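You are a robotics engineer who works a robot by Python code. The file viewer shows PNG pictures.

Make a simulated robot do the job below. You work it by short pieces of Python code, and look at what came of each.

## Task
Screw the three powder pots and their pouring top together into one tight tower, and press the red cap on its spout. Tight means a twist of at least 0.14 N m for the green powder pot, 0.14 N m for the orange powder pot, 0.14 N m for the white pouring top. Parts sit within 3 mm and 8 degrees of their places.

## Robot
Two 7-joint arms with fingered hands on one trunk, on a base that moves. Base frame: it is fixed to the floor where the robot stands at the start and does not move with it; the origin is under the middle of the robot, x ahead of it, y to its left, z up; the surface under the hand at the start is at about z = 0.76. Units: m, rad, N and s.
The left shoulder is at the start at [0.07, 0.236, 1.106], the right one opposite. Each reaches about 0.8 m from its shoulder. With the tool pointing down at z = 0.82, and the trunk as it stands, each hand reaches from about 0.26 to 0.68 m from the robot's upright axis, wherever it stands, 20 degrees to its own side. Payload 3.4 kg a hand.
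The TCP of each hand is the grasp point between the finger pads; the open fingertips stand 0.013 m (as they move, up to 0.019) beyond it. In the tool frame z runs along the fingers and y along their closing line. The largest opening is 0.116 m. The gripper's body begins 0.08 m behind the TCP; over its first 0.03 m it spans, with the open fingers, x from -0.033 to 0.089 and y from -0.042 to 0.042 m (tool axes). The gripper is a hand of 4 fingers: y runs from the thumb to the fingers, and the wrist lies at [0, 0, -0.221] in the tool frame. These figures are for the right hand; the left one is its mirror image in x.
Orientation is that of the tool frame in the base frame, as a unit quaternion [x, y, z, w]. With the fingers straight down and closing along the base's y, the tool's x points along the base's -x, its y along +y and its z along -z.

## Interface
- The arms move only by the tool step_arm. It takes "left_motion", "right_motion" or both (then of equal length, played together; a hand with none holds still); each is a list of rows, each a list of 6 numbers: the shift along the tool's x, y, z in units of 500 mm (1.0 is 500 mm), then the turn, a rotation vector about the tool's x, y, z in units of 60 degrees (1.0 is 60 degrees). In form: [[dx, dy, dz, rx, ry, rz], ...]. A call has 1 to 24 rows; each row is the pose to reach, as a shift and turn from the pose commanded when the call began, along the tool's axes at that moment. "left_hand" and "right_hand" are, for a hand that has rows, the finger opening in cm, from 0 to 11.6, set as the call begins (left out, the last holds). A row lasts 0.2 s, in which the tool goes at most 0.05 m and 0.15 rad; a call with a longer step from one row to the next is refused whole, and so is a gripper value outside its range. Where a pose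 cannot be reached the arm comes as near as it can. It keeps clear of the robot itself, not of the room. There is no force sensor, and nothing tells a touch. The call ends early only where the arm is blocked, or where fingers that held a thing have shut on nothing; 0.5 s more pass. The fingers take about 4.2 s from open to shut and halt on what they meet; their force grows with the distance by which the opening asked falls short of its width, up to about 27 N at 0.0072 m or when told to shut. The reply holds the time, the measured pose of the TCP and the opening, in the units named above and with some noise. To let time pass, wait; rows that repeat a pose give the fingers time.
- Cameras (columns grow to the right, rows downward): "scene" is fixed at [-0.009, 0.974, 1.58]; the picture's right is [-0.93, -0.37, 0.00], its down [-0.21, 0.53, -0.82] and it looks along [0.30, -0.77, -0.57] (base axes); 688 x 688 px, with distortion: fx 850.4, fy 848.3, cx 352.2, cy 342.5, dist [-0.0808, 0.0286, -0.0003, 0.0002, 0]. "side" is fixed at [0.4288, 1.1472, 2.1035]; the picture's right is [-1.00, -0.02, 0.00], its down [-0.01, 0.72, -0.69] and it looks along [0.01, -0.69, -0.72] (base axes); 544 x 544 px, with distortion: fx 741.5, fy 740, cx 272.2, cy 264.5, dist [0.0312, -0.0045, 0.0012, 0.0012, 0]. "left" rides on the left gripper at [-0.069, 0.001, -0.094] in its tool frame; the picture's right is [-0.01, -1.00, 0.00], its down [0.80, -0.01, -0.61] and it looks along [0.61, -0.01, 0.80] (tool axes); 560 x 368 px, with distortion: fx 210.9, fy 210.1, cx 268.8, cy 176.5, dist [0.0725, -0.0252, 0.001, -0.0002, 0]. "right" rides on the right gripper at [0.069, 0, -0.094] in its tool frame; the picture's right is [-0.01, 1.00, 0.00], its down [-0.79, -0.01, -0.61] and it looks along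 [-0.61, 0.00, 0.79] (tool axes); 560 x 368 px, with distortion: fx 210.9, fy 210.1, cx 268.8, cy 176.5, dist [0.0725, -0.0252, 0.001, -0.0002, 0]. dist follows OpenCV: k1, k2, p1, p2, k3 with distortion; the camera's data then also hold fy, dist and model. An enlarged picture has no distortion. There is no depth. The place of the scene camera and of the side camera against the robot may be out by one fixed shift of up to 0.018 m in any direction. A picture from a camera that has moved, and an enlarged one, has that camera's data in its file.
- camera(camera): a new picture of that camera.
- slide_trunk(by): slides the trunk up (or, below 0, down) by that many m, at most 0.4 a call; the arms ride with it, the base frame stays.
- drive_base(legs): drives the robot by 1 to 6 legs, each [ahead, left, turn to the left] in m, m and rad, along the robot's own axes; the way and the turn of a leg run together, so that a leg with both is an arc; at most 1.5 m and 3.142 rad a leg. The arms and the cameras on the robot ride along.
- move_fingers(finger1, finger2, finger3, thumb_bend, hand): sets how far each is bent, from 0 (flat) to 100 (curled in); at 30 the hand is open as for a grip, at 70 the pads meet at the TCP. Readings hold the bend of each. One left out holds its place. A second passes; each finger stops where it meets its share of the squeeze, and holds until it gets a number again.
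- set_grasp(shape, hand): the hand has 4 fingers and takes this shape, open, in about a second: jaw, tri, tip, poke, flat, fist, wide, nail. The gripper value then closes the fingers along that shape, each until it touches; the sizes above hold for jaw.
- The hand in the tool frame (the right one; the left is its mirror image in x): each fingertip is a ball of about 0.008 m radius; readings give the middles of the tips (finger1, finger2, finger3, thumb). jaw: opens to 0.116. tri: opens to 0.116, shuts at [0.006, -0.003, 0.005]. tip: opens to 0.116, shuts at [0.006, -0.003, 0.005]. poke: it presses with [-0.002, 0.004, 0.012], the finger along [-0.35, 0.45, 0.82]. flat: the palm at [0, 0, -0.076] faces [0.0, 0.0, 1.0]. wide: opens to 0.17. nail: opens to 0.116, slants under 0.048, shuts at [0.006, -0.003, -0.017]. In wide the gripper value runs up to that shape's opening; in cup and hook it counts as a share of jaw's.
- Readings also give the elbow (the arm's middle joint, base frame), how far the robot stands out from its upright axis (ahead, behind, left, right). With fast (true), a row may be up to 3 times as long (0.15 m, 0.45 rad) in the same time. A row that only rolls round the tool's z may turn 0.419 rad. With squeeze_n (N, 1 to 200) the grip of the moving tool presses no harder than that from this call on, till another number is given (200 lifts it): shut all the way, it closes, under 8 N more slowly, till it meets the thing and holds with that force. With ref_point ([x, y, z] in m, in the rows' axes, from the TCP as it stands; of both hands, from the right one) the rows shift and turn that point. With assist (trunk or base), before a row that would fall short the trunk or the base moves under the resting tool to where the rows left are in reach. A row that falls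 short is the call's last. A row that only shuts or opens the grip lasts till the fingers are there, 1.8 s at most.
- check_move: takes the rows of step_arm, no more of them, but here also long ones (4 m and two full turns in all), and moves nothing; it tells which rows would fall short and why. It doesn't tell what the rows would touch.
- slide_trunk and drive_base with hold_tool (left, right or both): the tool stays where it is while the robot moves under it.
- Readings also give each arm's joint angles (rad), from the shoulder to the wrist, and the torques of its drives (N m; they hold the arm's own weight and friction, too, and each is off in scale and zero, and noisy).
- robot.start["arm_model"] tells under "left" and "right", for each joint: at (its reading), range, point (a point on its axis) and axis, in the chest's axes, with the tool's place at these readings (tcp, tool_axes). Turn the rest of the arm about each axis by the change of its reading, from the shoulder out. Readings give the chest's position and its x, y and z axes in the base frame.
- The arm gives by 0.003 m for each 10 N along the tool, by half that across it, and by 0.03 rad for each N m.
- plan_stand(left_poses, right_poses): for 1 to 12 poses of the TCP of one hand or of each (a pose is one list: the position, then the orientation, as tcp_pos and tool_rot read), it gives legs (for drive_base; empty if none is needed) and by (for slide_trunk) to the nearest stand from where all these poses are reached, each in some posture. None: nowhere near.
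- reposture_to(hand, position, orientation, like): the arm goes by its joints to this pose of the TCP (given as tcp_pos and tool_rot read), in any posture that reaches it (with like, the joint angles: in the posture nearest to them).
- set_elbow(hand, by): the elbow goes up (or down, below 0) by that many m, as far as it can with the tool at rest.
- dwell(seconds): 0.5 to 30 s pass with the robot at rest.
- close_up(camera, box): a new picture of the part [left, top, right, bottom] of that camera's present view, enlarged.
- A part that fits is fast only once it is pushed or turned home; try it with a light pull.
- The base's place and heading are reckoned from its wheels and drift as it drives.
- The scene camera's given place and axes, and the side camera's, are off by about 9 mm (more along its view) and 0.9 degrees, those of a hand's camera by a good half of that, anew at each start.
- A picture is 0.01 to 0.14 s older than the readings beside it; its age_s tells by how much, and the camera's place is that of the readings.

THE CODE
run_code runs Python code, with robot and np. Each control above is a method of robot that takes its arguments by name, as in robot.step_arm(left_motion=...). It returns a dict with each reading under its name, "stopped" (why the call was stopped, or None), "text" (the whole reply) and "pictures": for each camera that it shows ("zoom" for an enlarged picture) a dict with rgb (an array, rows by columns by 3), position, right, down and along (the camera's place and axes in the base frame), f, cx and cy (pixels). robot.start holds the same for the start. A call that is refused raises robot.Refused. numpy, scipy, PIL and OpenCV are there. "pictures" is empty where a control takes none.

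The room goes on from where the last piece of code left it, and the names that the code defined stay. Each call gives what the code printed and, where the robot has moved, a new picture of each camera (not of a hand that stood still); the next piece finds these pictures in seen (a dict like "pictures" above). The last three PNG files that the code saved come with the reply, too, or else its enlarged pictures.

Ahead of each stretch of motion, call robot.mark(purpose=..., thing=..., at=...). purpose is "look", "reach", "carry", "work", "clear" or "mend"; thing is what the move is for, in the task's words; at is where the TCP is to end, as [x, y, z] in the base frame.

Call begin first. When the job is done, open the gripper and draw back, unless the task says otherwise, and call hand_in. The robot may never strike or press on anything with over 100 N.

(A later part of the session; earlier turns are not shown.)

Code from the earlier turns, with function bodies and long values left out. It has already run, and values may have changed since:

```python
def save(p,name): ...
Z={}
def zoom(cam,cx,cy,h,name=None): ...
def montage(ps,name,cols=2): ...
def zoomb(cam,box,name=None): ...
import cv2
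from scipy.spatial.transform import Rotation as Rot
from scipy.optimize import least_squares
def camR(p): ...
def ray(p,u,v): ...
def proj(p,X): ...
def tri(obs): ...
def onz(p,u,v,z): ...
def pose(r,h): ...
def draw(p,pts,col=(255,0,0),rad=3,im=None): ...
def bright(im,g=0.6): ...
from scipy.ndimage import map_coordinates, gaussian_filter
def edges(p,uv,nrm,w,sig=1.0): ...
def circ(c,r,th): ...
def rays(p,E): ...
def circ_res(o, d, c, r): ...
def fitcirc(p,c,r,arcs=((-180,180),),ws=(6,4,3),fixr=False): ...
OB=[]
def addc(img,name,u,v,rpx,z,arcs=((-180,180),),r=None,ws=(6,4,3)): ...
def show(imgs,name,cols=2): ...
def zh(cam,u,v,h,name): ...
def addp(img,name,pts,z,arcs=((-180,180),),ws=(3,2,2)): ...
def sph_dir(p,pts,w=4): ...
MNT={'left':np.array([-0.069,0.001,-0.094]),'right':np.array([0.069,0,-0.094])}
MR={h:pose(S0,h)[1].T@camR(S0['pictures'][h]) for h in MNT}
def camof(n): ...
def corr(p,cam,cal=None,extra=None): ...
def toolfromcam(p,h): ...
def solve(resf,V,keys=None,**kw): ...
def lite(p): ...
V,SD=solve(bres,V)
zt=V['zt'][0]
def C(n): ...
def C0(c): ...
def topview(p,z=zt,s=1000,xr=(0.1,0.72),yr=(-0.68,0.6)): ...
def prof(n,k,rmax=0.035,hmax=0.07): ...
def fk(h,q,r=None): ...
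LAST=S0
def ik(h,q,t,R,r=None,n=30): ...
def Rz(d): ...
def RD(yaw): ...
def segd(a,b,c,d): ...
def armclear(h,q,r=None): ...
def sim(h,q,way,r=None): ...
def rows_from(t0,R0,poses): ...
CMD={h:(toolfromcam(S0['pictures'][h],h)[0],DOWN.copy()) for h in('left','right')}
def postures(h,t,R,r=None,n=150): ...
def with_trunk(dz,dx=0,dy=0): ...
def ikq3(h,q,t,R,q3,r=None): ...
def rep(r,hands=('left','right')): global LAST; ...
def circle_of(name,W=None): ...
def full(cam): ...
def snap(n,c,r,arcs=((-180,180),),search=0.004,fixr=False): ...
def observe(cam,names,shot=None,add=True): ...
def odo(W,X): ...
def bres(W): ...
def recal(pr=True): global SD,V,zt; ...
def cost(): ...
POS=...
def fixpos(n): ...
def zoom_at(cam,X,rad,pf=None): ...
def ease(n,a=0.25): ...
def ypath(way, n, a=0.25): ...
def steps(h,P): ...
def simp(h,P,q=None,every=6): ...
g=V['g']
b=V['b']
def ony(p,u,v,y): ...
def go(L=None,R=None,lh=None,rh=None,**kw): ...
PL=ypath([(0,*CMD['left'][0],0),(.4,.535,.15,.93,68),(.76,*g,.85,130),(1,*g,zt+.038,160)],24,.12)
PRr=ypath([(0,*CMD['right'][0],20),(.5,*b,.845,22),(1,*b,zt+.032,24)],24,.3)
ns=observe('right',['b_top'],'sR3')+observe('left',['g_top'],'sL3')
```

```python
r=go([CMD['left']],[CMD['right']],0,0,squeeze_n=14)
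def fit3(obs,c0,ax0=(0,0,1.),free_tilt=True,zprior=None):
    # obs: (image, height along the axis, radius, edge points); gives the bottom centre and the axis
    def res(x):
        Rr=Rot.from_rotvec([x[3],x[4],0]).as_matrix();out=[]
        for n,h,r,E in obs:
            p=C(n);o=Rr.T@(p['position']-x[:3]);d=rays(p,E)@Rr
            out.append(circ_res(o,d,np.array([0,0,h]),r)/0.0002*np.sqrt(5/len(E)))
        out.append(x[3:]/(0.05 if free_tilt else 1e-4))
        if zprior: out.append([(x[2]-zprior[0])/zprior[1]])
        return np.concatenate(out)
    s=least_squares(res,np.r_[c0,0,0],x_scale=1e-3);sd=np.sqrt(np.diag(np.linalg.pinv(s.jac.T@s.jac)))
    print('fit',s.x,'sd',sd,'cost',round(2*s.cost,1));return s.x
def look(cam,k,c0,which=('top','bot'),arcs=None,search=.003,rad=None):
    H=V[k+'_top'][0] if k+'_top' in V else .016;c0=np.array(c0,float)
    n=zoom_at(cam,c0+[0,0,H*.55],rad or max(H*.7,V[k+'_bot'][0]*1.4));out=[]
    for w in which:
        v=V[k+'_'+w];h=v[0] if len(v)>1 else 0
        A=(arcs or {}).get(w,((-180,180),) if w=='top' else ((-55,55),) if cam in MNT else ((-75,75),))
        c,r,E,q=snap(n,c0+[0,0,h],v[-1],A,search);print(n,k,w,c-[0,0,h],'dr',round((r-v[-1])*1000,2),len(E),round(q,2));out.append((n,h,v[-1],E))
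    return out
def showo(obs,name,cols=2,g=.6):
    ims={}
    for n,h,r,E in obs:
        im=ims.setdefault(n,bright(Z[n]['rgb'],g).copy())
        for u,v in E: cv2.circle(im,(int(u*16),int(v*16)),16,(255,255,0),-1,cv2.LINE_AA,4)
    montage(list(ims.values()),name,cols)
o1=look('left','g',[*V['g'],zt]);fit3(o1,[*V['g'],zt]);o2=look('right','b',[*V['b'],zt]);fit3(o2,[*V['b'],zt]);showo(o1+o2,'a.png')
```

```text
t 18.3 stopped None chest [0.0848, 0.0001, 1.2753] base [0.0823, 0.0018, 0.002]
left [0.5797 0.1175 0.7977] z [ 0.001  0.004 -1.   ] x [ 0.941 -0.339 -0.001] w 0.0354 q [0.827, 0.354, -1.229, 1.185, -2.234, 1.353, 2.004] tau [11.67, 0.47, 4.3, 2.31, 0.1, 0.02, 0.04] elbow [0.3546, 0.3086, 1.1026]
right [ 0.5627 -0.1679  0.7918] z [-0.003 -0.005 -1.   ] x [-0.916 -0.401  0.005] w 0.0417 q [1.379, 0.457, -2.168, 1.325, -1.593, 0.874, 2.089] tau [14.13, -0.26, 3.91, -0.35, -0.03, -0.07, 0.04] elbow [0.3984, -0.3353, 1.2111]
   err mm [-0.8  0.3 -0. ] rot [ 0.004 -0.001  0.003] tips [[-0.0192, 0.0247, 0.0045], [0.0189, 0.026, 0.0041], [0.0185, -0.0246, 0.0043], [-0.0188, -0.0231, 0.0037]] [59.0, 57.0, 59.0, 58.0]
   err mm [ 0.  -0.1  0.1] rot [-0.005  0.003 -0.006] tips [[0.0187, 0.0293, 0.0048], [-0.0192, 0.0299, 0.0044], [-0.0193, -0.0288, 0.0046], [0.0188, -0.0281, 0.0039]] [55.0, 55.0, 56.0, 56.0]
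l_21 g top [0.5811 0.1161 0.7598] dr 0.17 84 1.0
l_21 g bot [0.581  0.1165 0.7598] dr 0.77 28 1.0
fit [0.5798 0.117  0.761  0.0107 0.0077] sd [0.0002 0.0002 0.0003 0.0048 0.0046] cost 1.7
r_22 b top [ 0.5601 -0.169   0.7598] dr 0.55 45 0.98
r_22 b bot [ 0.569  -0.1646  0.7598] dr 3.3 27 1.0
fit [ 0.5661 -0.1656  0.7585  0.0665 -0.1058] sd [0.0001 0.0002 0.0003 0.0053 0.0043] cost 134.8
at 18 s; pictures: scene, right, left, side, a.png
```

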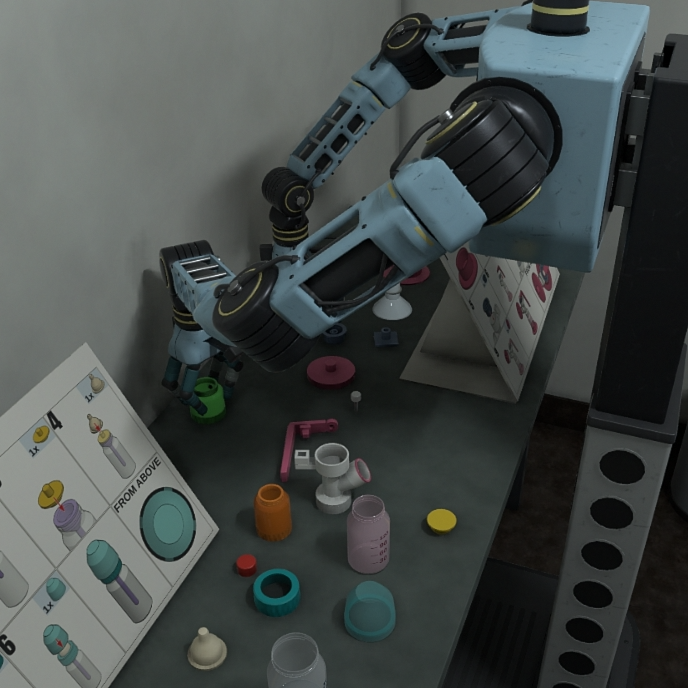

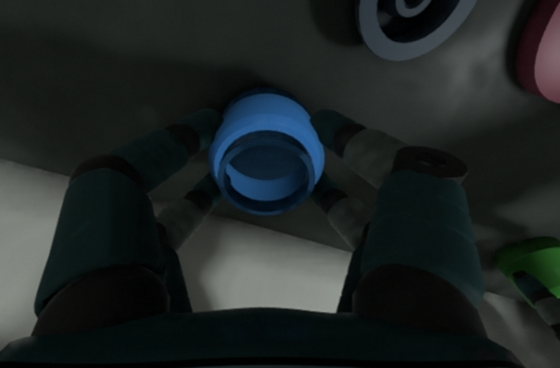

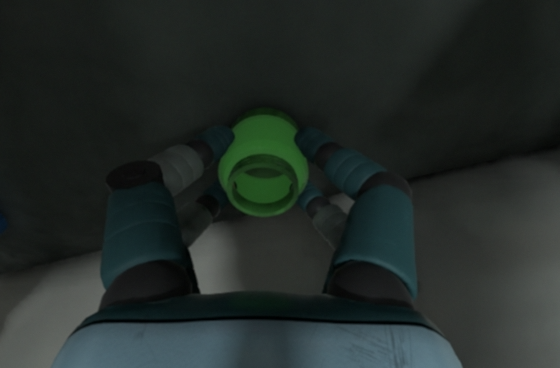

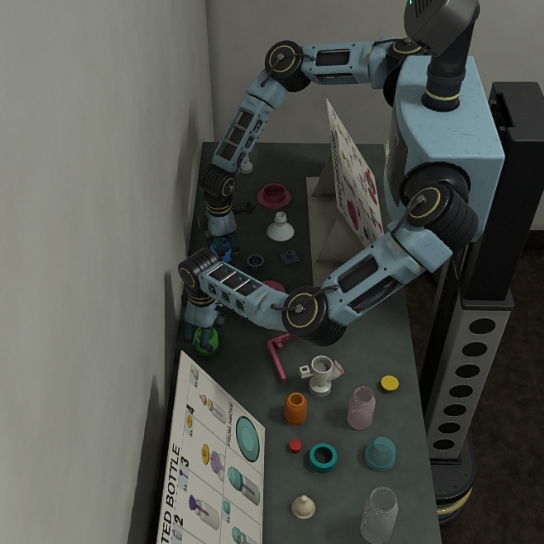

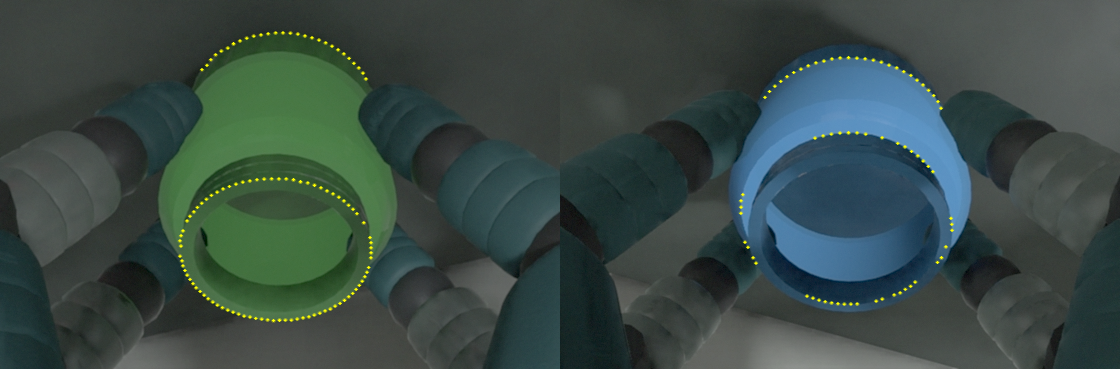

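```python
T=np.array([0.535,0.01])
def Rside(phi,th):
    p,t=np.radians([phi,th]);z=np.array([np.cos(p)*np.cos(t),np.sin(p)*np.cos(t),-np.sin(t)]);x=np.array([-np.cos(p)*np.sin(t),-np.sin(p)*np.sin(t),-np.cos(t)])
    return np.c_[x,np.cross(z,x),z]
from scipy.spatial.transform import Slerp
qT=sim('left',LAST['left_joint angles'],[([*g,.8],160),([*T,.85],195),([*T,.9],-75)])
for phi in(-60,-75):
    R=Rside(phi,15);t=np.r_[T,zt+.022]-R@[.019,0,.005];sl=Slerp([0,1],Rot.from_matrix([RD(-75),R]))
    simp('left',[(np.r_[T,.9]*(1-s)+t*s,sl(s).as_matrix()) for s in np.linspace(0,1,24)],qT)
sim('right',LAST['right_joint angles'],[([*b,.792],24),([*T,.792],70),([.53,-.2,.9],120),([.517,-.524,.775],170),([*T,.92],300)])
```

```text
left [0.535 0.01  0.85 ] 195 q [ 0.79  0.16 -1.17  1.33 -2.36  1.57  2.84] e 0.0 elbow [0.355 0.255 1.091] 0.246
left [0.535 0.01  0.9  ] -75 q [ 1.27  0.26 -1.68  1.45 -1.84  1.36 -1.65] e 0.0 elbow [0.41  0.279 1.192] 0.271
5 [0.535 0.01  0.879] [ 1.17  0.47 -1.66  1.64 -1.98  1.05 -1.59] 0.0 [0.387 0.334 1.172] 0.263
11 [0.535 0.01  0.853] [ 0.99  0.65 -1.64  1.71 -2.17  0.62 -1.56] 0.0 [0.347 0.378 1.144] 0.269
17 [0.535 0.01  0.827] [ 0.78  0.7  -1.62  1.59 -2.26  0.11 -1.6 ] 0.0 [0.311 0.39  1.113] 0.296
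23 [0.535 0.01  0.801] [ 0.68  0.57 -1.73  1.25 -2.3  -0.5  -1.54] 0.0 [0.303 0.36  1.082] 0.338
5 [0.535 0.01  0.879] [ 1.16  0.46 -1.64  1.6  -1.92  1.06 -1.7 ] 0.0 [0.387 0.333 1.172] 0.272
11 [0.535 0.01  0.853] [ 0.99  0.63 -1.6   1.63 -1.87  0.64 -1.92] 0.0 [0.349 0.375 1.143] 0.291
17 [0.535 0.01  0.827] [ 0.67  0.65 -1.37  1.46 -1.24  0.41 -2.8 ] 0.0 [0.301 0.38  1.095] 0.328
23 [0.535 0.01  0.801] [ 0.13  0.07 -0.18  1.03 -1.57  1.11 -3.  ] 0.4841 [0.216 0.249 1.008] 0.314
right [0.535 0.01  0.792] 70 q [ 1.29 -0.01 -2.11  1.08 -1.58  0.97  1.52] e 0.0 elbow [ 0.411 -0.209  1.185] 0.186
right [ 0.53 -0.2   0.9 ] 120 q [ 1.69  0.74 -2.22  1.77 -1.59  1.    0.49] e 0.0 elbow [ 0.371 -0.402  1.285] 0.232
right [ 0.517 -0.524  0.775] 170 q [ 1.22  1.   -2.15  0.92 -1.12  0.78 -1.6 ] e 0.0 elbow [ 0.305 -0.453  1.203] 0.127
right [0.535 0.01  0.92 ] 300 q [ 1.59  0.13 -2.02  1.43 -1.49  1.13 -2.39] e 0.0 elbow [ 0.427 -0.246  1.267] 0.245
at 18 s; pictures: none, as the robot has not moved
```

```python
z0=CMD['right'][0][2]
PRr=ypath([(0,*CMD['right'][0],24),(.14,b[0]-.001,b[1]+.004,z0+.018,28),(.5,.555,-.08,z0+.03,55),(.84,T[0],T[1]-.003,z0+.016,78),(1,*T,z0-.0005,80)],16,.3)
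PL=ypath([(0,*CMD['left'][0],160),(.2,g[0]-.002,g[1]+.006,.822,163),(.65,.562,.165,.86,180),(1,.56,.17,.865,185)],16,.3)
robot.mark(purpose='carry',thing='blue powder pot',at=[*map(float,PRr[-1][0])])
r=go(PL,PRr)
```

```text
t 23.0 stopped None chest [0.0834, 0.0014, 1.2762] base [0.0823, 0.0019, 0.002]
left [0.5617 0.1711 0.8639] z [-0.004  0.002 -1.   ] x [ 0.996  0.088 -0.004] w 0.0357 q [0.791, 0.6, -1.089, 1.548, -2.192, 1.536, 2.461] tau [11.17, 1.25, 4.95, 2.23, 0.08, 0.04, 0.03] elbow [0.3314, 0.3692, 1.1182]
right [0.5338 0.01   0.7897] z [ 0.003 -0.    -1.   ] x [-0.176 -0.984 -0.   ] w 0.0417 q [1.285, 0.003, -2.096, 1.093, -1.609, 0.977, 1.358] tau [13.42, -1.19, 3.4, -0.45, -0.07, 0.05, 0.01] elbow [0.409, -0.2112, 1.185]
   err mm [ 1.7  1.1 -1.1] rot [0.002 0.004 0.001] tips [[-0.0192, 0.0247, 0.0045], [0.0189, 0.026, 0.0041], [0.0185, -0.0246, 0.0043], [-0.0188, -0.0231, 0.0037]] [59.0, 57.0, 59.0, 58.0]
   err mm [-1.2 -0.  -1.5] rot [-0.    -0.003 -0.002] tips [[0.0187, 0.0293, 0.0048], [-0.0192, 0.0299, 0.0044], [-0.0193, -0.0288, 0.0046], [0.0188, -0.0281, 0.0039]] [55.0, 55.0, 56.0, 56.0]
at 23 s; pictures: scene, right, left, side
```

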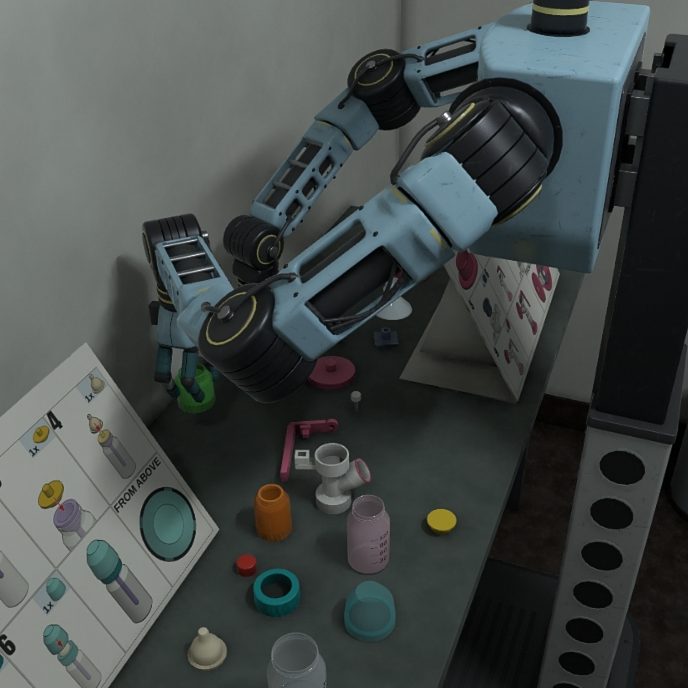

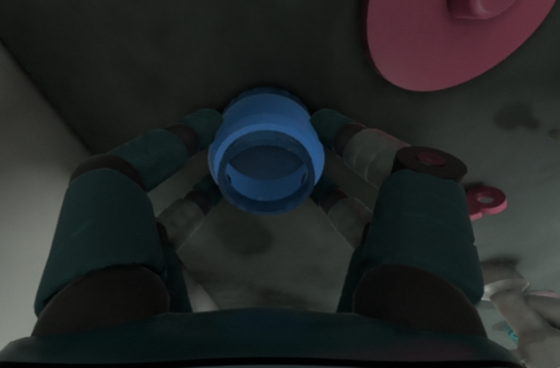

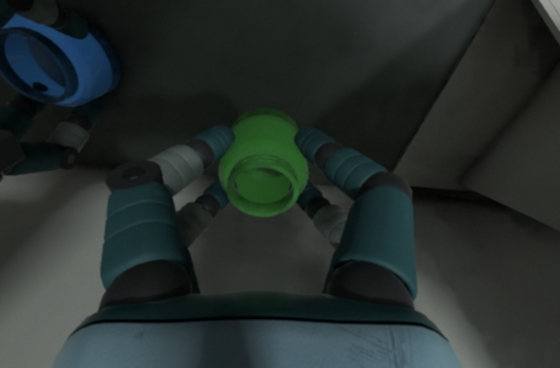

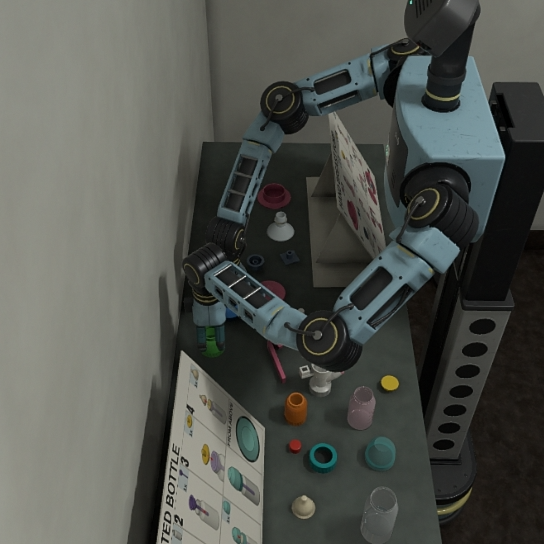

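```python
robot.mark(purpose='clear',thing='blue powder pot',at=[0.535,0.0,0.86])
r=go(None,[CMD['right']],None,6.8)
# more rims of each part, from the start pictures
for k,imgs in(('g',['sc_g','si_g']),('o',['sc_o','si_o']),('b',['sc_b','r_b']),('w',['sc_w','si_w'])):
    V[k+'_in']=V[k+'_top']-[0,.0027];V[k+'_sk']=np.array([.0115,V[k+'_bot'][0]])
    for n in imgs:
        for w,A in(('in',((-180,180),)),('sk',((-60,60),))):
            if n=='sc_b' and w=='sk': continue
            c,r0=circle_of(k+'_'+w);c2,r2,E,q=snap(n,c,r0,A,.001);print(n,k,w,((c2-c)*1000).round(1),round((r2-r0)*1000,2),len(E));OB.append((n,k+'_'+w,E))
recal(False)
for k in 'gobw': print(k,[(w,V[k+'_'+w]) for w in('top','in','sk','bot')])
```

```text
t 24.7 stopped None chest [0.0835, 0.0014, 1.2761] base [0.0823, 0.0018, 0.002]
right [0.5339 0.0098 0.7895] z [ 0.003 -0.    -1.   ] x [-0.176 -0.984 -0.   ] w 0.0683 q [1.285, 0.003, -2.098, 1.093, -1.611, 0.976, 1.358] tau [13.81, -1.69, 3.52, -0.1, -0.02, -0.08, 0.04] elbow [0.409, -0.2112, 1.185]
   err mm [-1.1 -0.2 -1.7] rot [-0.    -0.003 -0.002] tips [[0.0189, 0.0423, 0.0053], [-0.0198, 0.0416, 0.0044], [-0.0191, -0.0416, 0.0054], [0.02, -0.0415, 0.0054]] [47.0, 46.0, 47.0, 47.0]
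sc_g g in [-0.1  0.   0. ] -0.03 90
sc_g g sk [ 0.6 -0.7  0. ] 0.25 28
si_g g in [-0.1  0.1  0. ] -0.09 90
si_g g sk [ 0.2 -0.4  0. ] 0.02 27
sc_o o in [0. 0. 0.] -0.01 90
sc_o o sk [ 0.3 -0.4  0. ] 0.07 30
si_o o in [0.  0.1 0. ] -0.06 90
si_o o sk [0.1 0.1 0. ] -0.23 30
sc_b b in [-0.2  0.1  0. ] -0.1 90
r_b b in [-0.2 -0.6  0. ] -0.13 89
r_b b sk [ 0.5 -0.6  0. ] 0.28 30
sc_w w in [-0.   0.1  0. ] -0.11 90
sc_w w sk [ 0.4 -1.2  0. ] 0.23 30
si_w w in [-0.1  0.1  0. ] -0.1 90
si_w w sk [ 0.1 -0.9  0. ] 0.27 30
[('left', 3.3), ('right', 2.5)]
g [('top', array([0.0547, 0.0195])), ('in', array([0.0546, 0.0168])), ('sk', array([0.012 , 0.0265])), ('bot', array([0.0265]))]
o [('top', array([0.0645, 0.016 ])), ('in', array([0.0644, 0.0133])), ('sk', array([0.0119, 0.023 ])), ('bot', array([0.023]))]
b [('top', array([0.0486, 0.023 ])), ('in', array([0.0485, 0.0203])), ('sk', array([0.0125, 0.0303])), ('bot', array([0.0301]))]
w [('top', array([0.039 , 0.0091])), ('in', array([0.0389, 0.0063])), ('sk', array([0.0122, 0.0198])), ('bot', array([0.0196]))]
at 25 s; pictures: scene, right, side
```

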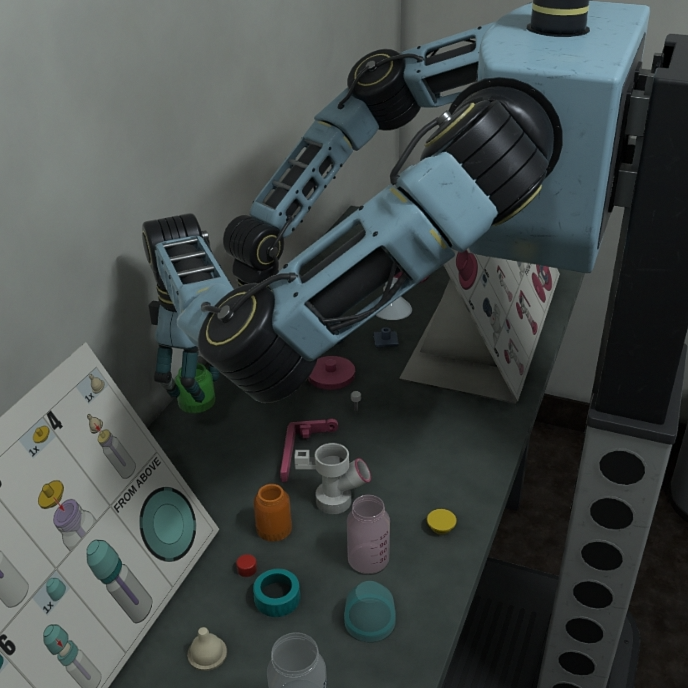

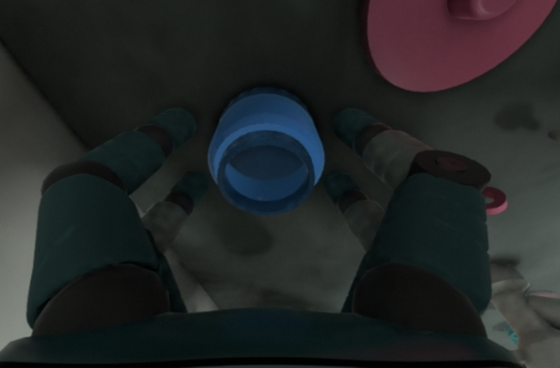

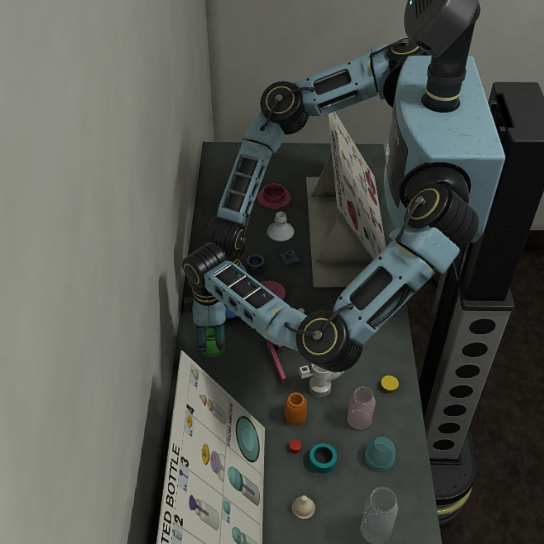

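```python
DEF={'top':((-180,180),),'in':((-180,180),),'sk':((-60,60),),'bot':((-55,55),)}
def model(n,k,x,arcs):
    p=C(n);Rr=Rot.from_rotvec([x[3],x[4],0]).as_matrix();a0=np.arctan2(*(p['position'][:2]-x[:2])[::-1]);out=[]
    for w,A in arcs.items():
        v=V[k+'_'+w];h=v[0] if len(v)>1 else 0;th=a0+np.radians(np.concatenate([np.arange(a,b,4.) for a,b in A]))
        uv=proj(p,x[:3]+circ([0,0,h],v[-1],th)@Rr.T);tg=proj(p,x[:3]+circ([0,0,h],v[-1],th+1e-3)@Rr.T)-uv;tg/=np.linalg.norm(tg,axis=1)[:,None]
        out.append((w,h,v[-1],uv,np.c_[tg[:,1],-tg[:,0]]))
    return out
import io,contextlib
def match(cam,k,c0,arcs=None,search=.003,rad=None,n=None,zsd=.002,tilt=False):
    arcs=arcs or DEF;c0=np.array(c0,float);H=V[k+'_top'][0]
    n=n or zoom_at(cam,c0+[0,0,H*.55],rad or max(H*.7,V[k+'_bot'][0]*1.4));p=C(n)
    G=[gaussian_filter((p['rgb'][...,i]/255.)**0.6*255,1.3) for i in range(3)];best=(-1,None)
    for dx in np.arange(-search,search+1e-6,.0003):
        for dy in np.arange(-search,search+1e-6,.0003):
            x=np.r_[c0+[dx,dy,0],0,0];M=model(n,k,x,arcs);uv=np.concatenate([m[3] for m in M]);nr=np.concatenate([m[4] for m in M])
            g_=np.linalg.norm([map_coordinates(I,(uv+nr).T[::-1],order=1,mode='nearest')-map_coordinates(I,(uv-nr).T[::-1],order=1,mode='nearest') for I in G],axis=0)
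            s=np.sqrt(g_).mean()
            if s>best[0]: best=(s,x)
    x=best[1]
    for w in(3.5,2.5,2):
        obs=[(n,h,r,edges(Z[n],uv,nr,w),nm) for nm,h,r,uv,nr in model(n,k,x,arcs)];obs=[o for o in obs if len(o[3])>5]
        names=[o[4] for o in obs];obs=[o[:4] for o in obs]
        with contextlib.redirect_stdout(io.StringIO()) as f: x=fit3(obs,x[:3],free_tilt=tilt,zprior=(c0[2],zsd))
    print(n,k,f.getvalue().strip());match.names=names
    return x,obs
def intool(h,x):
    t,R=pose(LAST,h);R=toolfromcam(full(h),h)[1]
    return R.T@(x[:3]-t),R.T@Rot.from_rotvec([x[3],x[4],0]).apply([0,0,1])
xb,o1=match('right','b',[*T,zt],zsd=.001)
xb2,o2=match('left','b',[*T,zt],zsd=.001)
t,R=pose(LAST,'left');xg,o3=match('left','g',t+R@[0,.0007,.0375],tilt=True);print(intool('left',xg))
xg2,o4=match('scene','g',xg[:3],{'sk':((-10,75),),'bot':((-70,75),),'top':((20,150),)},zsd=.0005)
showo(o1+o2+o3+o4,'a.png')
ns=observe('right',['d_top'],'sR4')
for h in MNT: print(h,toolfromcam(full(h),h)[0],LAST[h+'_tcp_pos'],CMD[h][0])
```

```text
r_23 b fit [ 0.5332  0.0099  0.7586 -0.     -0.    ] sd [0.0001 0.0001 0.0002 0.0001 0.0001] cost 11.6
l_24 b fit [ 0.5363  0.0107  0.7587 -0.     -0.    ] sd [0.0001 0.0002 0.0003 0.0001 0.0001] cost 11.0
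l_25 g fit [0.5622 0.1705 0.827  0.0029 0.0119] sd [0.0001 0.0002 0.0002 0.0038 0.0036] cost 4.9
(array([0.0005, 0.0005, 0.0369]), array([ 0.0096,  0.0034, -0.9999]))
sc_26 g fit [0.562  0.1682 0.8273 0.     0.    ] sd [0.0004 0.0005 0.0005 0.0001 0.0001] cost 7.9
d_top out
left [0.5592 0.171  0.8647] [0.5618, 0.171, 0.8639] [0.56  0.17  0.865]
right [0.5362 0.0101 0.7923] [0.5339, 0.0098, 0.7895] [0.535  0.01   0.7912]
at 25 s; pictures: a.png
```

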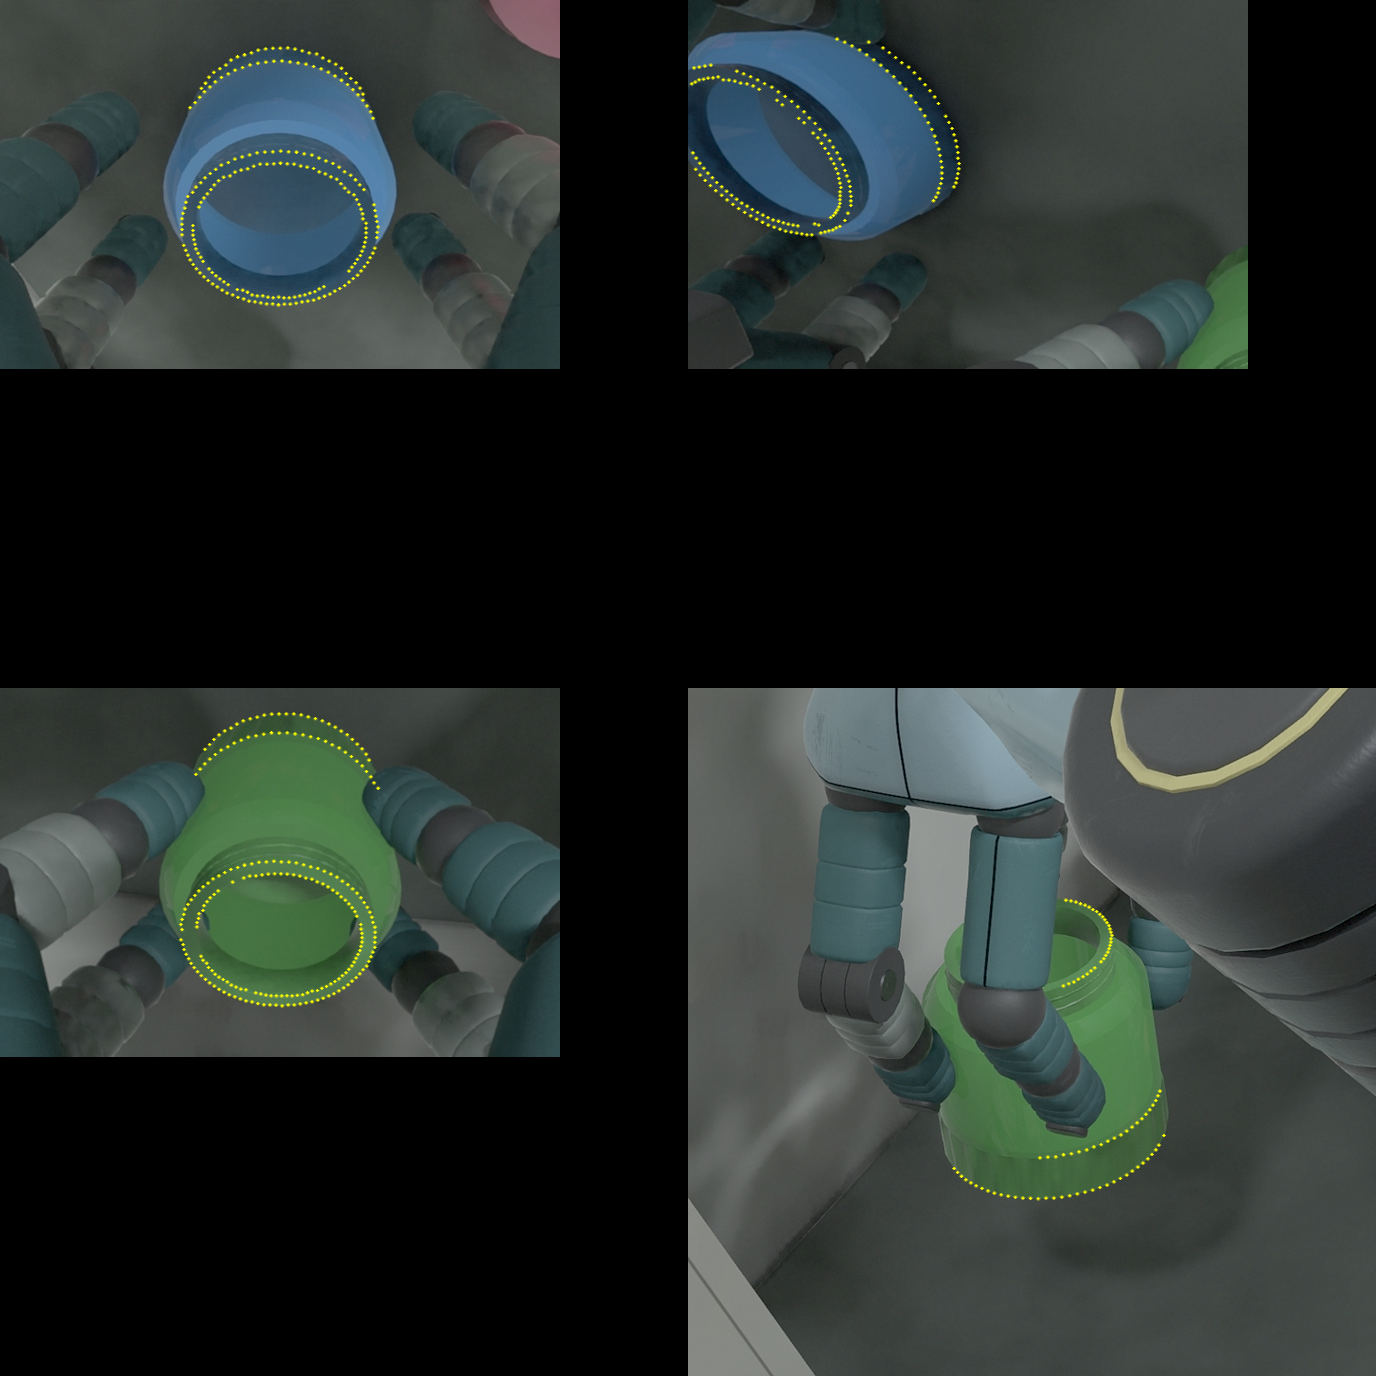

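```python
def fixpos(n):
    h=camof(n)
    if h in MNT and 'given' not in Z[n]:
        Z[n]['given']=Z[n]['position'].copy();R=camR(Z[n])@MR[h].T;Z[n]['position']=CMD[h][0]+R@MNT[h]
def intool(h,x):
    t=CMD[h][0];R=toolfromcam(full(h),h)[1]
    return R.T@(x[:3]-t),R.T@Rot.from_rotvec([x[3],x[4],0]).apply([0,0,1])
T=np.array([.5344,.0099]);w=V['w']
PRr=ypath([(0,*CMD['right'][0],80),(.13,.535,.006,.838,86),(.45,.525,-.26,.87,142),(.76,w[0],w[1]+.004,.83,187),(1,*w,.779,200)],24,.15)
tl=np.r_[T,zt+.0486+.012]-RD(197)@[.0005,.0005,.037]
PL=ypath([(0,*CMD['left'][0],185),(.17,*CMD['left'][0],185),(.75,tl[0],tl[1]+.004,.866,196),(1,*tl,197)],24,.15)
print(steps('right',PRr),min(a[0][1]-c[0][1] for a,c in zip(PL,PRr)))
ck=robot.check_move(left_motion=rows_from(*CMD['left'],PL),right_motion=rows_from(*CMD['right'],PRr));print(ck['text'])
if 'every row is in reach' in ck['text'] and steps('right',PRr)[0]<.05:
    robot.mark(purpose='carry',thing='green powder pot',at=[*map(float,tl)])
    r=go(PL,PRr,None,5.2)
```

```text
(np.float64(0.0524), 0.174) 0.16003849037764847
every row is in reach
left fingertips at the last pose, as now bent (base frame): [[0.523, -0.019, 0.853], [0.559, -0.009, 0.853], [0.545, 0.039, 0.853], [0.508, 0.028, 0.853]]
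right fingertips at the last pose, as now bent (base frame): [[0.549, -0.557, 0.774], [0.514, -0.57, 0.774], [0.485, -0.491, 0.774], [0.521, -0.478, 0.774]]
at 25 s; pictures: scene, side
```

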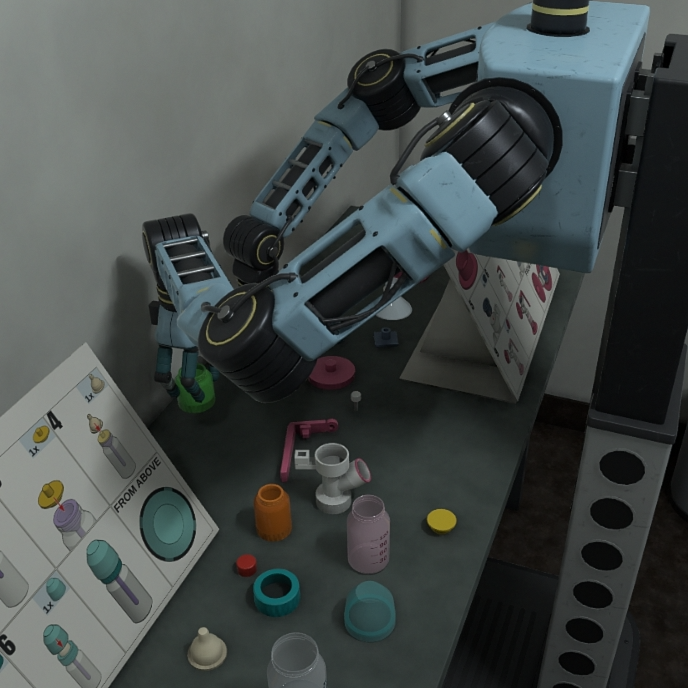

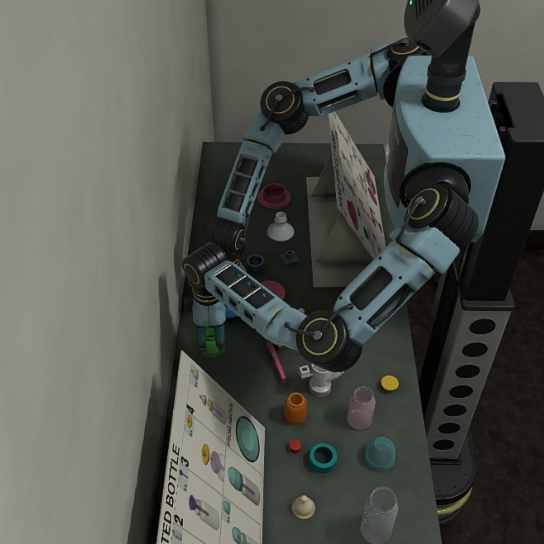

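```python
PRr=ypath([(0,*CMD['right'][0],80),(.12,.535,.005,.838,88),(.5,.525,-.26,.875,140),(.87,w[0],w[1]+.012,.845,190),(1,*w,.815,200)],24,.15)
print(steps('right',PRr),min(a[0][1]-c[0][1] for a,c in zip(PL,PRr)));print([p[0].round(3) for p in PRr[:7]])
robot.mark(purpose='carry',thing='green powder pot',at=[*map(float,tl)])
r=go(PL,PRr)
t,R=CMD['left'];xg,o3=match('left','g',t+R@[.0005,.0005,.037],tilt=True,search=.0015);print(intool('left',xg))
xb,o1=match('left','b',[*T,zt],{'top':((-30,30),),'sk':((-50,50),),'bot':((-45,45),)},zsd=.0005,search=.002)
xw,o2=match('right','w',[*w,zt],zsd=.001)
showo(o3+o1+o2,'a.png')
montage([bright(Z[zoom_at(c,[*T,.81],.06)]['rgb']) for c in('scene','side')],'b.png')
```

```text
(np.float64(0.043), 0.127) 0.16005919238678967
[array([0.535, 0.01 , 0.797]), array([0.535, 0.009, 0.808]), array([0.535, 0.008, 0.824]), array([0.535, 0.005, 0.838]), array([ 0.535, -0.006,  0.846]), array([ 0.534, -0.028,  0.853]), array([ 0.533, -0.06 ,  0.859])]
t 31.0 stopped None chest [0.0831, -0.0019, 1.2754] base [0.0823, 0.0018, 0.002]
left [0.5334 0.0088 0.8552] z [-0.004 -0.003 -1.   ] x [ 0.956  0.295 -0.004] w 0.0352 q [0.805, 0.18, -1.175, 1.367, -2.344, 1.588, 2.889] tau [11.11, -1.76, 4.17, 2.91, 0.16, 0.04, 0.02] elbow [0.3564, 0.2603, 1.0935]
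right [ 0.5169 -0.5238  0.8158] z [ 0.    -0.002 -1.   ] x [ 0.939  0.343 -0.   ] w 0.0683 q [1.351, 1.127, -2.128, 1.112, -1.283, 0.857, -2.014] tau [9.92, 2.58, 3.06, -1.27, -0.05, -0.21, 0.09] elbow [0.2845, -0.4734, 1.2288]
   err mm [-0.4 -1.4 -2.2] rot [-0.003  0.004  0.002] tips [[-0.0192, 0.0247, 0.0045], [0.0189, 0.026, 0.0041], [0.0189, -0.0252, 0.0039], [-0.0176, -0.0243, 0.0043]] [59.0, 57.0, 59.0, 58.0]
   err mm [-0.2  0.5  0.8] rot [-0.002 -0.     0.001] tips [[0.0189, 0.0423, 0.0053], [-0.0198, 0.0416, 0.0044], [-0.0191, -0.0416, 0.0054], [0.02, -0.0415, 0.0054]] [47.0, 46.0, 47.0, 47.0]
l_27 g fit [ 0.5345  0.0097  0.8205 -0.0075  0.0066] sd [0.0001 0.0002 0.0002 0.0038 0.0036] cost 4.0
(array([0.0007, 0.0006, 0.0369]), array([ 0.0047, -0.002 , -1.    ]))
l_28 b fit [0.5349 0.0109 0.7602 0.     0.    ] sd [0.0001 0.0001 0.0004 0.0001 0.0001] cost 10.0
r_29 w fit [ 0.5177 -0.5239  0.7598  0.     -0.    ] sd [0.0001 0.0001 0.0004 0.0001 0.0001] cost 4.1
at 31 s; pictures: scene, right, left, side, a.png, b.png
```

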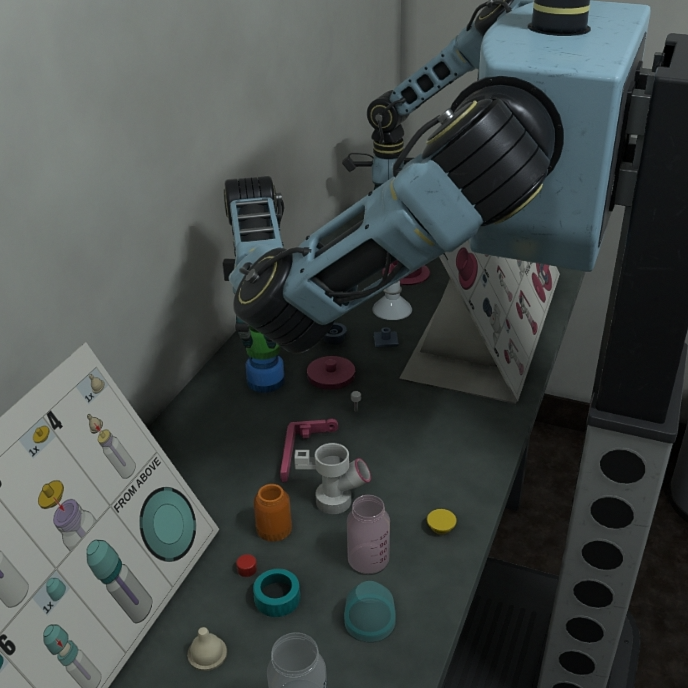

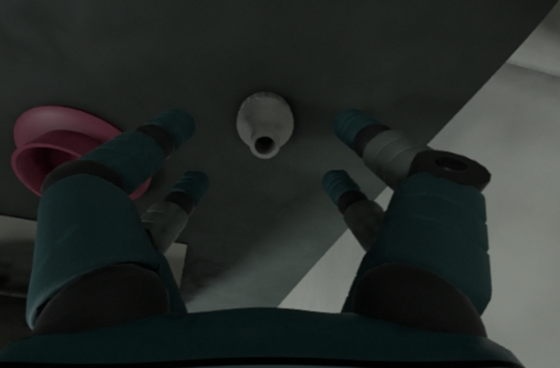

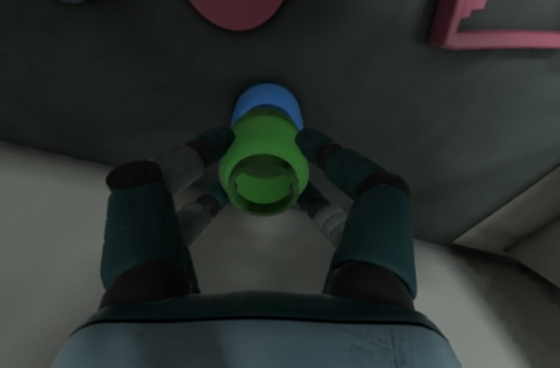

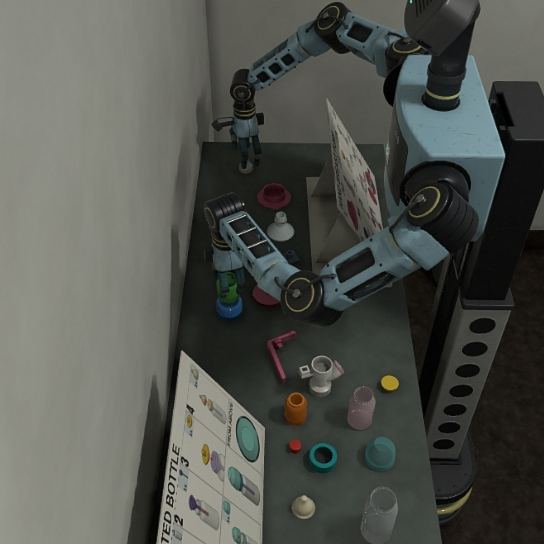

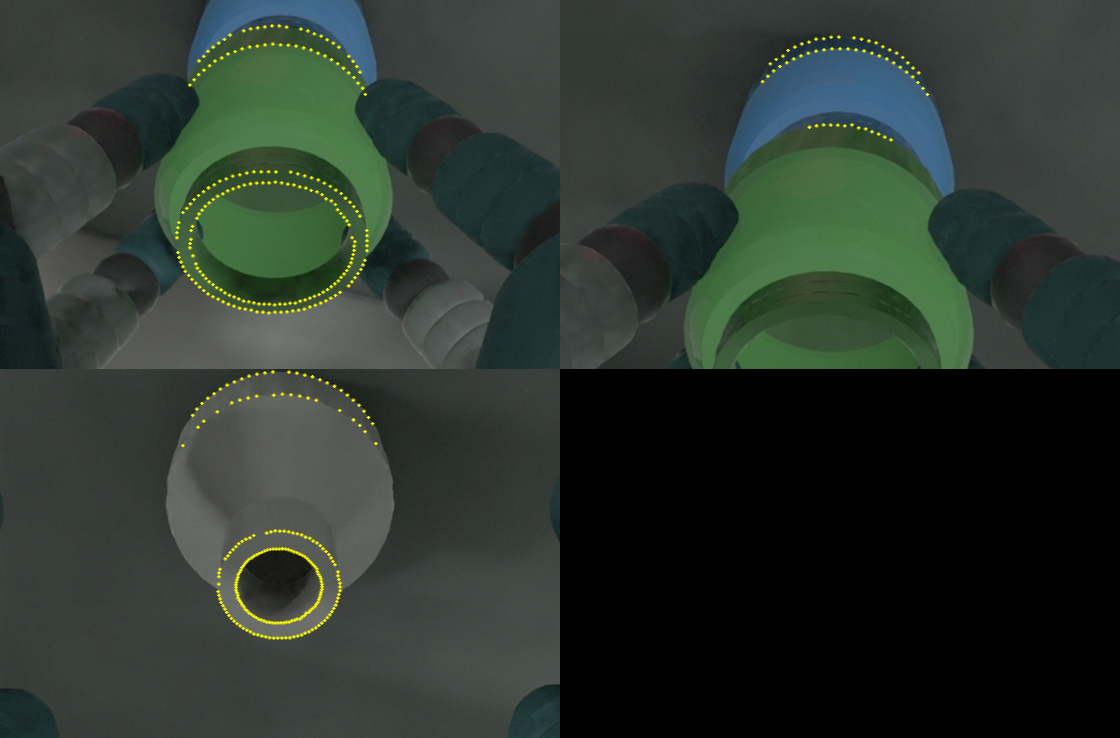

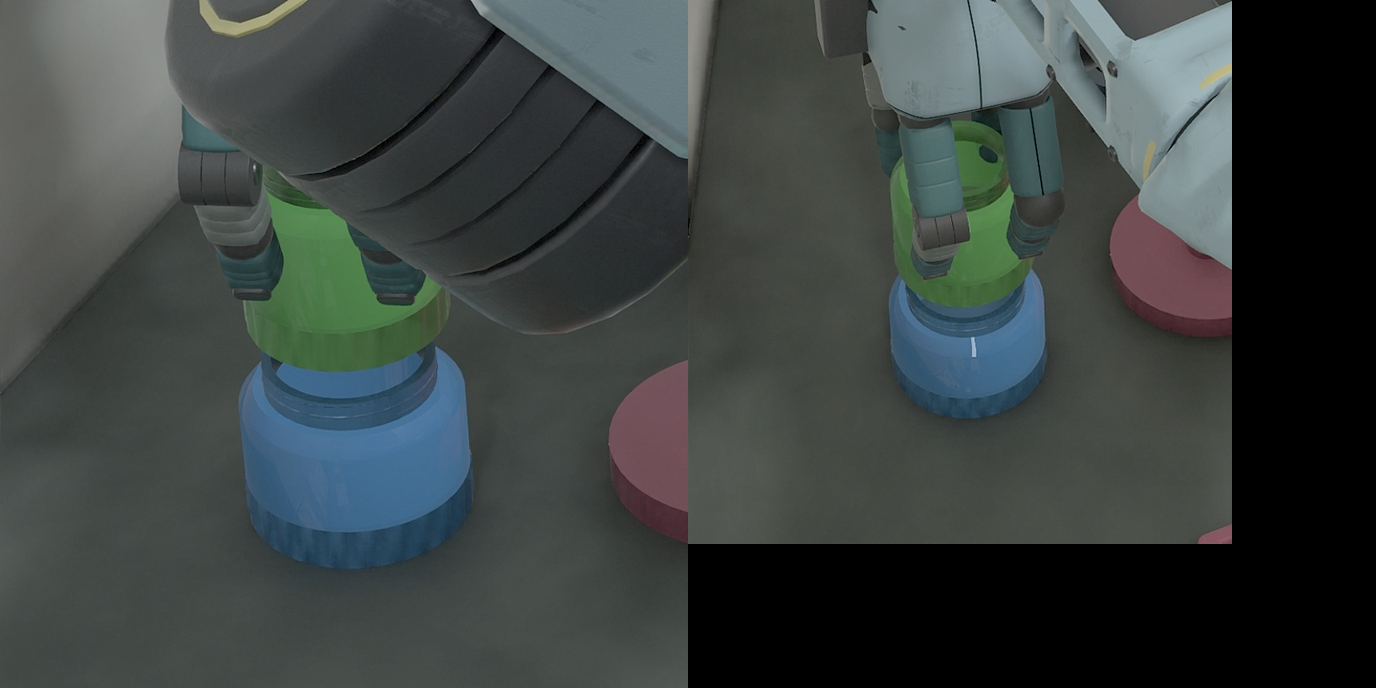

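```python
xb,o1=match('left','b',[*T,zt],{'sk':((-55,55),),'bot':((-45,45),)},zsd=.0005,search=.002)
xb,o2=match('scene','b',[*T,zt],{'top':((-80,80),),'in':((-80,80),),'sk':((-80,80),),'bot':((-80,80),)},zsd=.0001,search=.002)
xb,o3=match('side','b',[*T,zt],{'top':((-50,50),),'sk':((-80,80),),'bot':((-80,80),)},zsd=.0001,search=.002)
xg,o4=match('scene','g',[*T,.8205],{'sk':((-60,70),),'bot':((-80,80),)},zsd=.0001,search=.002,rad=.05)
xg,o5=match('side','g',[*T,.8205],{'sk':((-10,40),),'bot':((-40,50),),'top':((140,195),)},zsd=.0001,search=.002,rad=.05)
showo(o2+o3+o4+o5,'a.png')
def unwrap(n,c,R,h0,h1,a0=None,span=70,s=0.1):
    p=C(n);a0=np.degrees(np.arctan2(*(p['position'][:2]-c[:2])[::-1])) if a0 is None else a0
    th=np.radians(a0+np.arange(-span,span,s));hs=np.arange(h1,h0,-.0001)
    P=np.concatenate([circ([c[0],c[1],c[2]+h],R,th) for h in hs]);uv=proj(p,P).astype(np.float32).reshape(len(hs),len(th),2)
    im=cv2.remap(p['rgb'],uv[...,0],uv[...,1],cv2.INTER_CUBIC).astype(float).sum(2)
    d=im/(gaussian_filter(im,(1,50))+1)-1;return np.repeat(np.clip(128+d*900,0,255).astype(np.uint8)[...,None],3,2)
U0=unwrap(o2[0][0],np.r_[T,zt],.03,0,.035);montage([U0],'b.png',1)
```

```text
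l_32 b fit [ 0.5349  0.011   0.7599 -0.      0.    ] sd [0.0001 0.0001 0.0005 0.0001 0.0001] cost 6.7
sc_33 b fit [ 0.5346  0.0099  0.7598  0.     -0.    ] sd [0.0001 0.0001 0.0001 0.0001 0.0001] cost 6.0
si_34 b fit [0.5346 0.01   0.7598 0.     0.    ] sd [0.0001 0.0001 0.0001 0.0001 0.0001] cost 6.7
sc_35 g fit [0.5344 0.0087 0.8205 0.     0.    ] sd [0.0001 0.0002 0.0001 0.0001 0.0001] cost 1.9
si_36 g fit [ 0.5346  0.0088  0.8205 -0.      0.    ] sd [0.0002 0.0001 0.0001 0.0001 0.0001] cost 5.7
at 31 s; pictures: a.png, b.png
```

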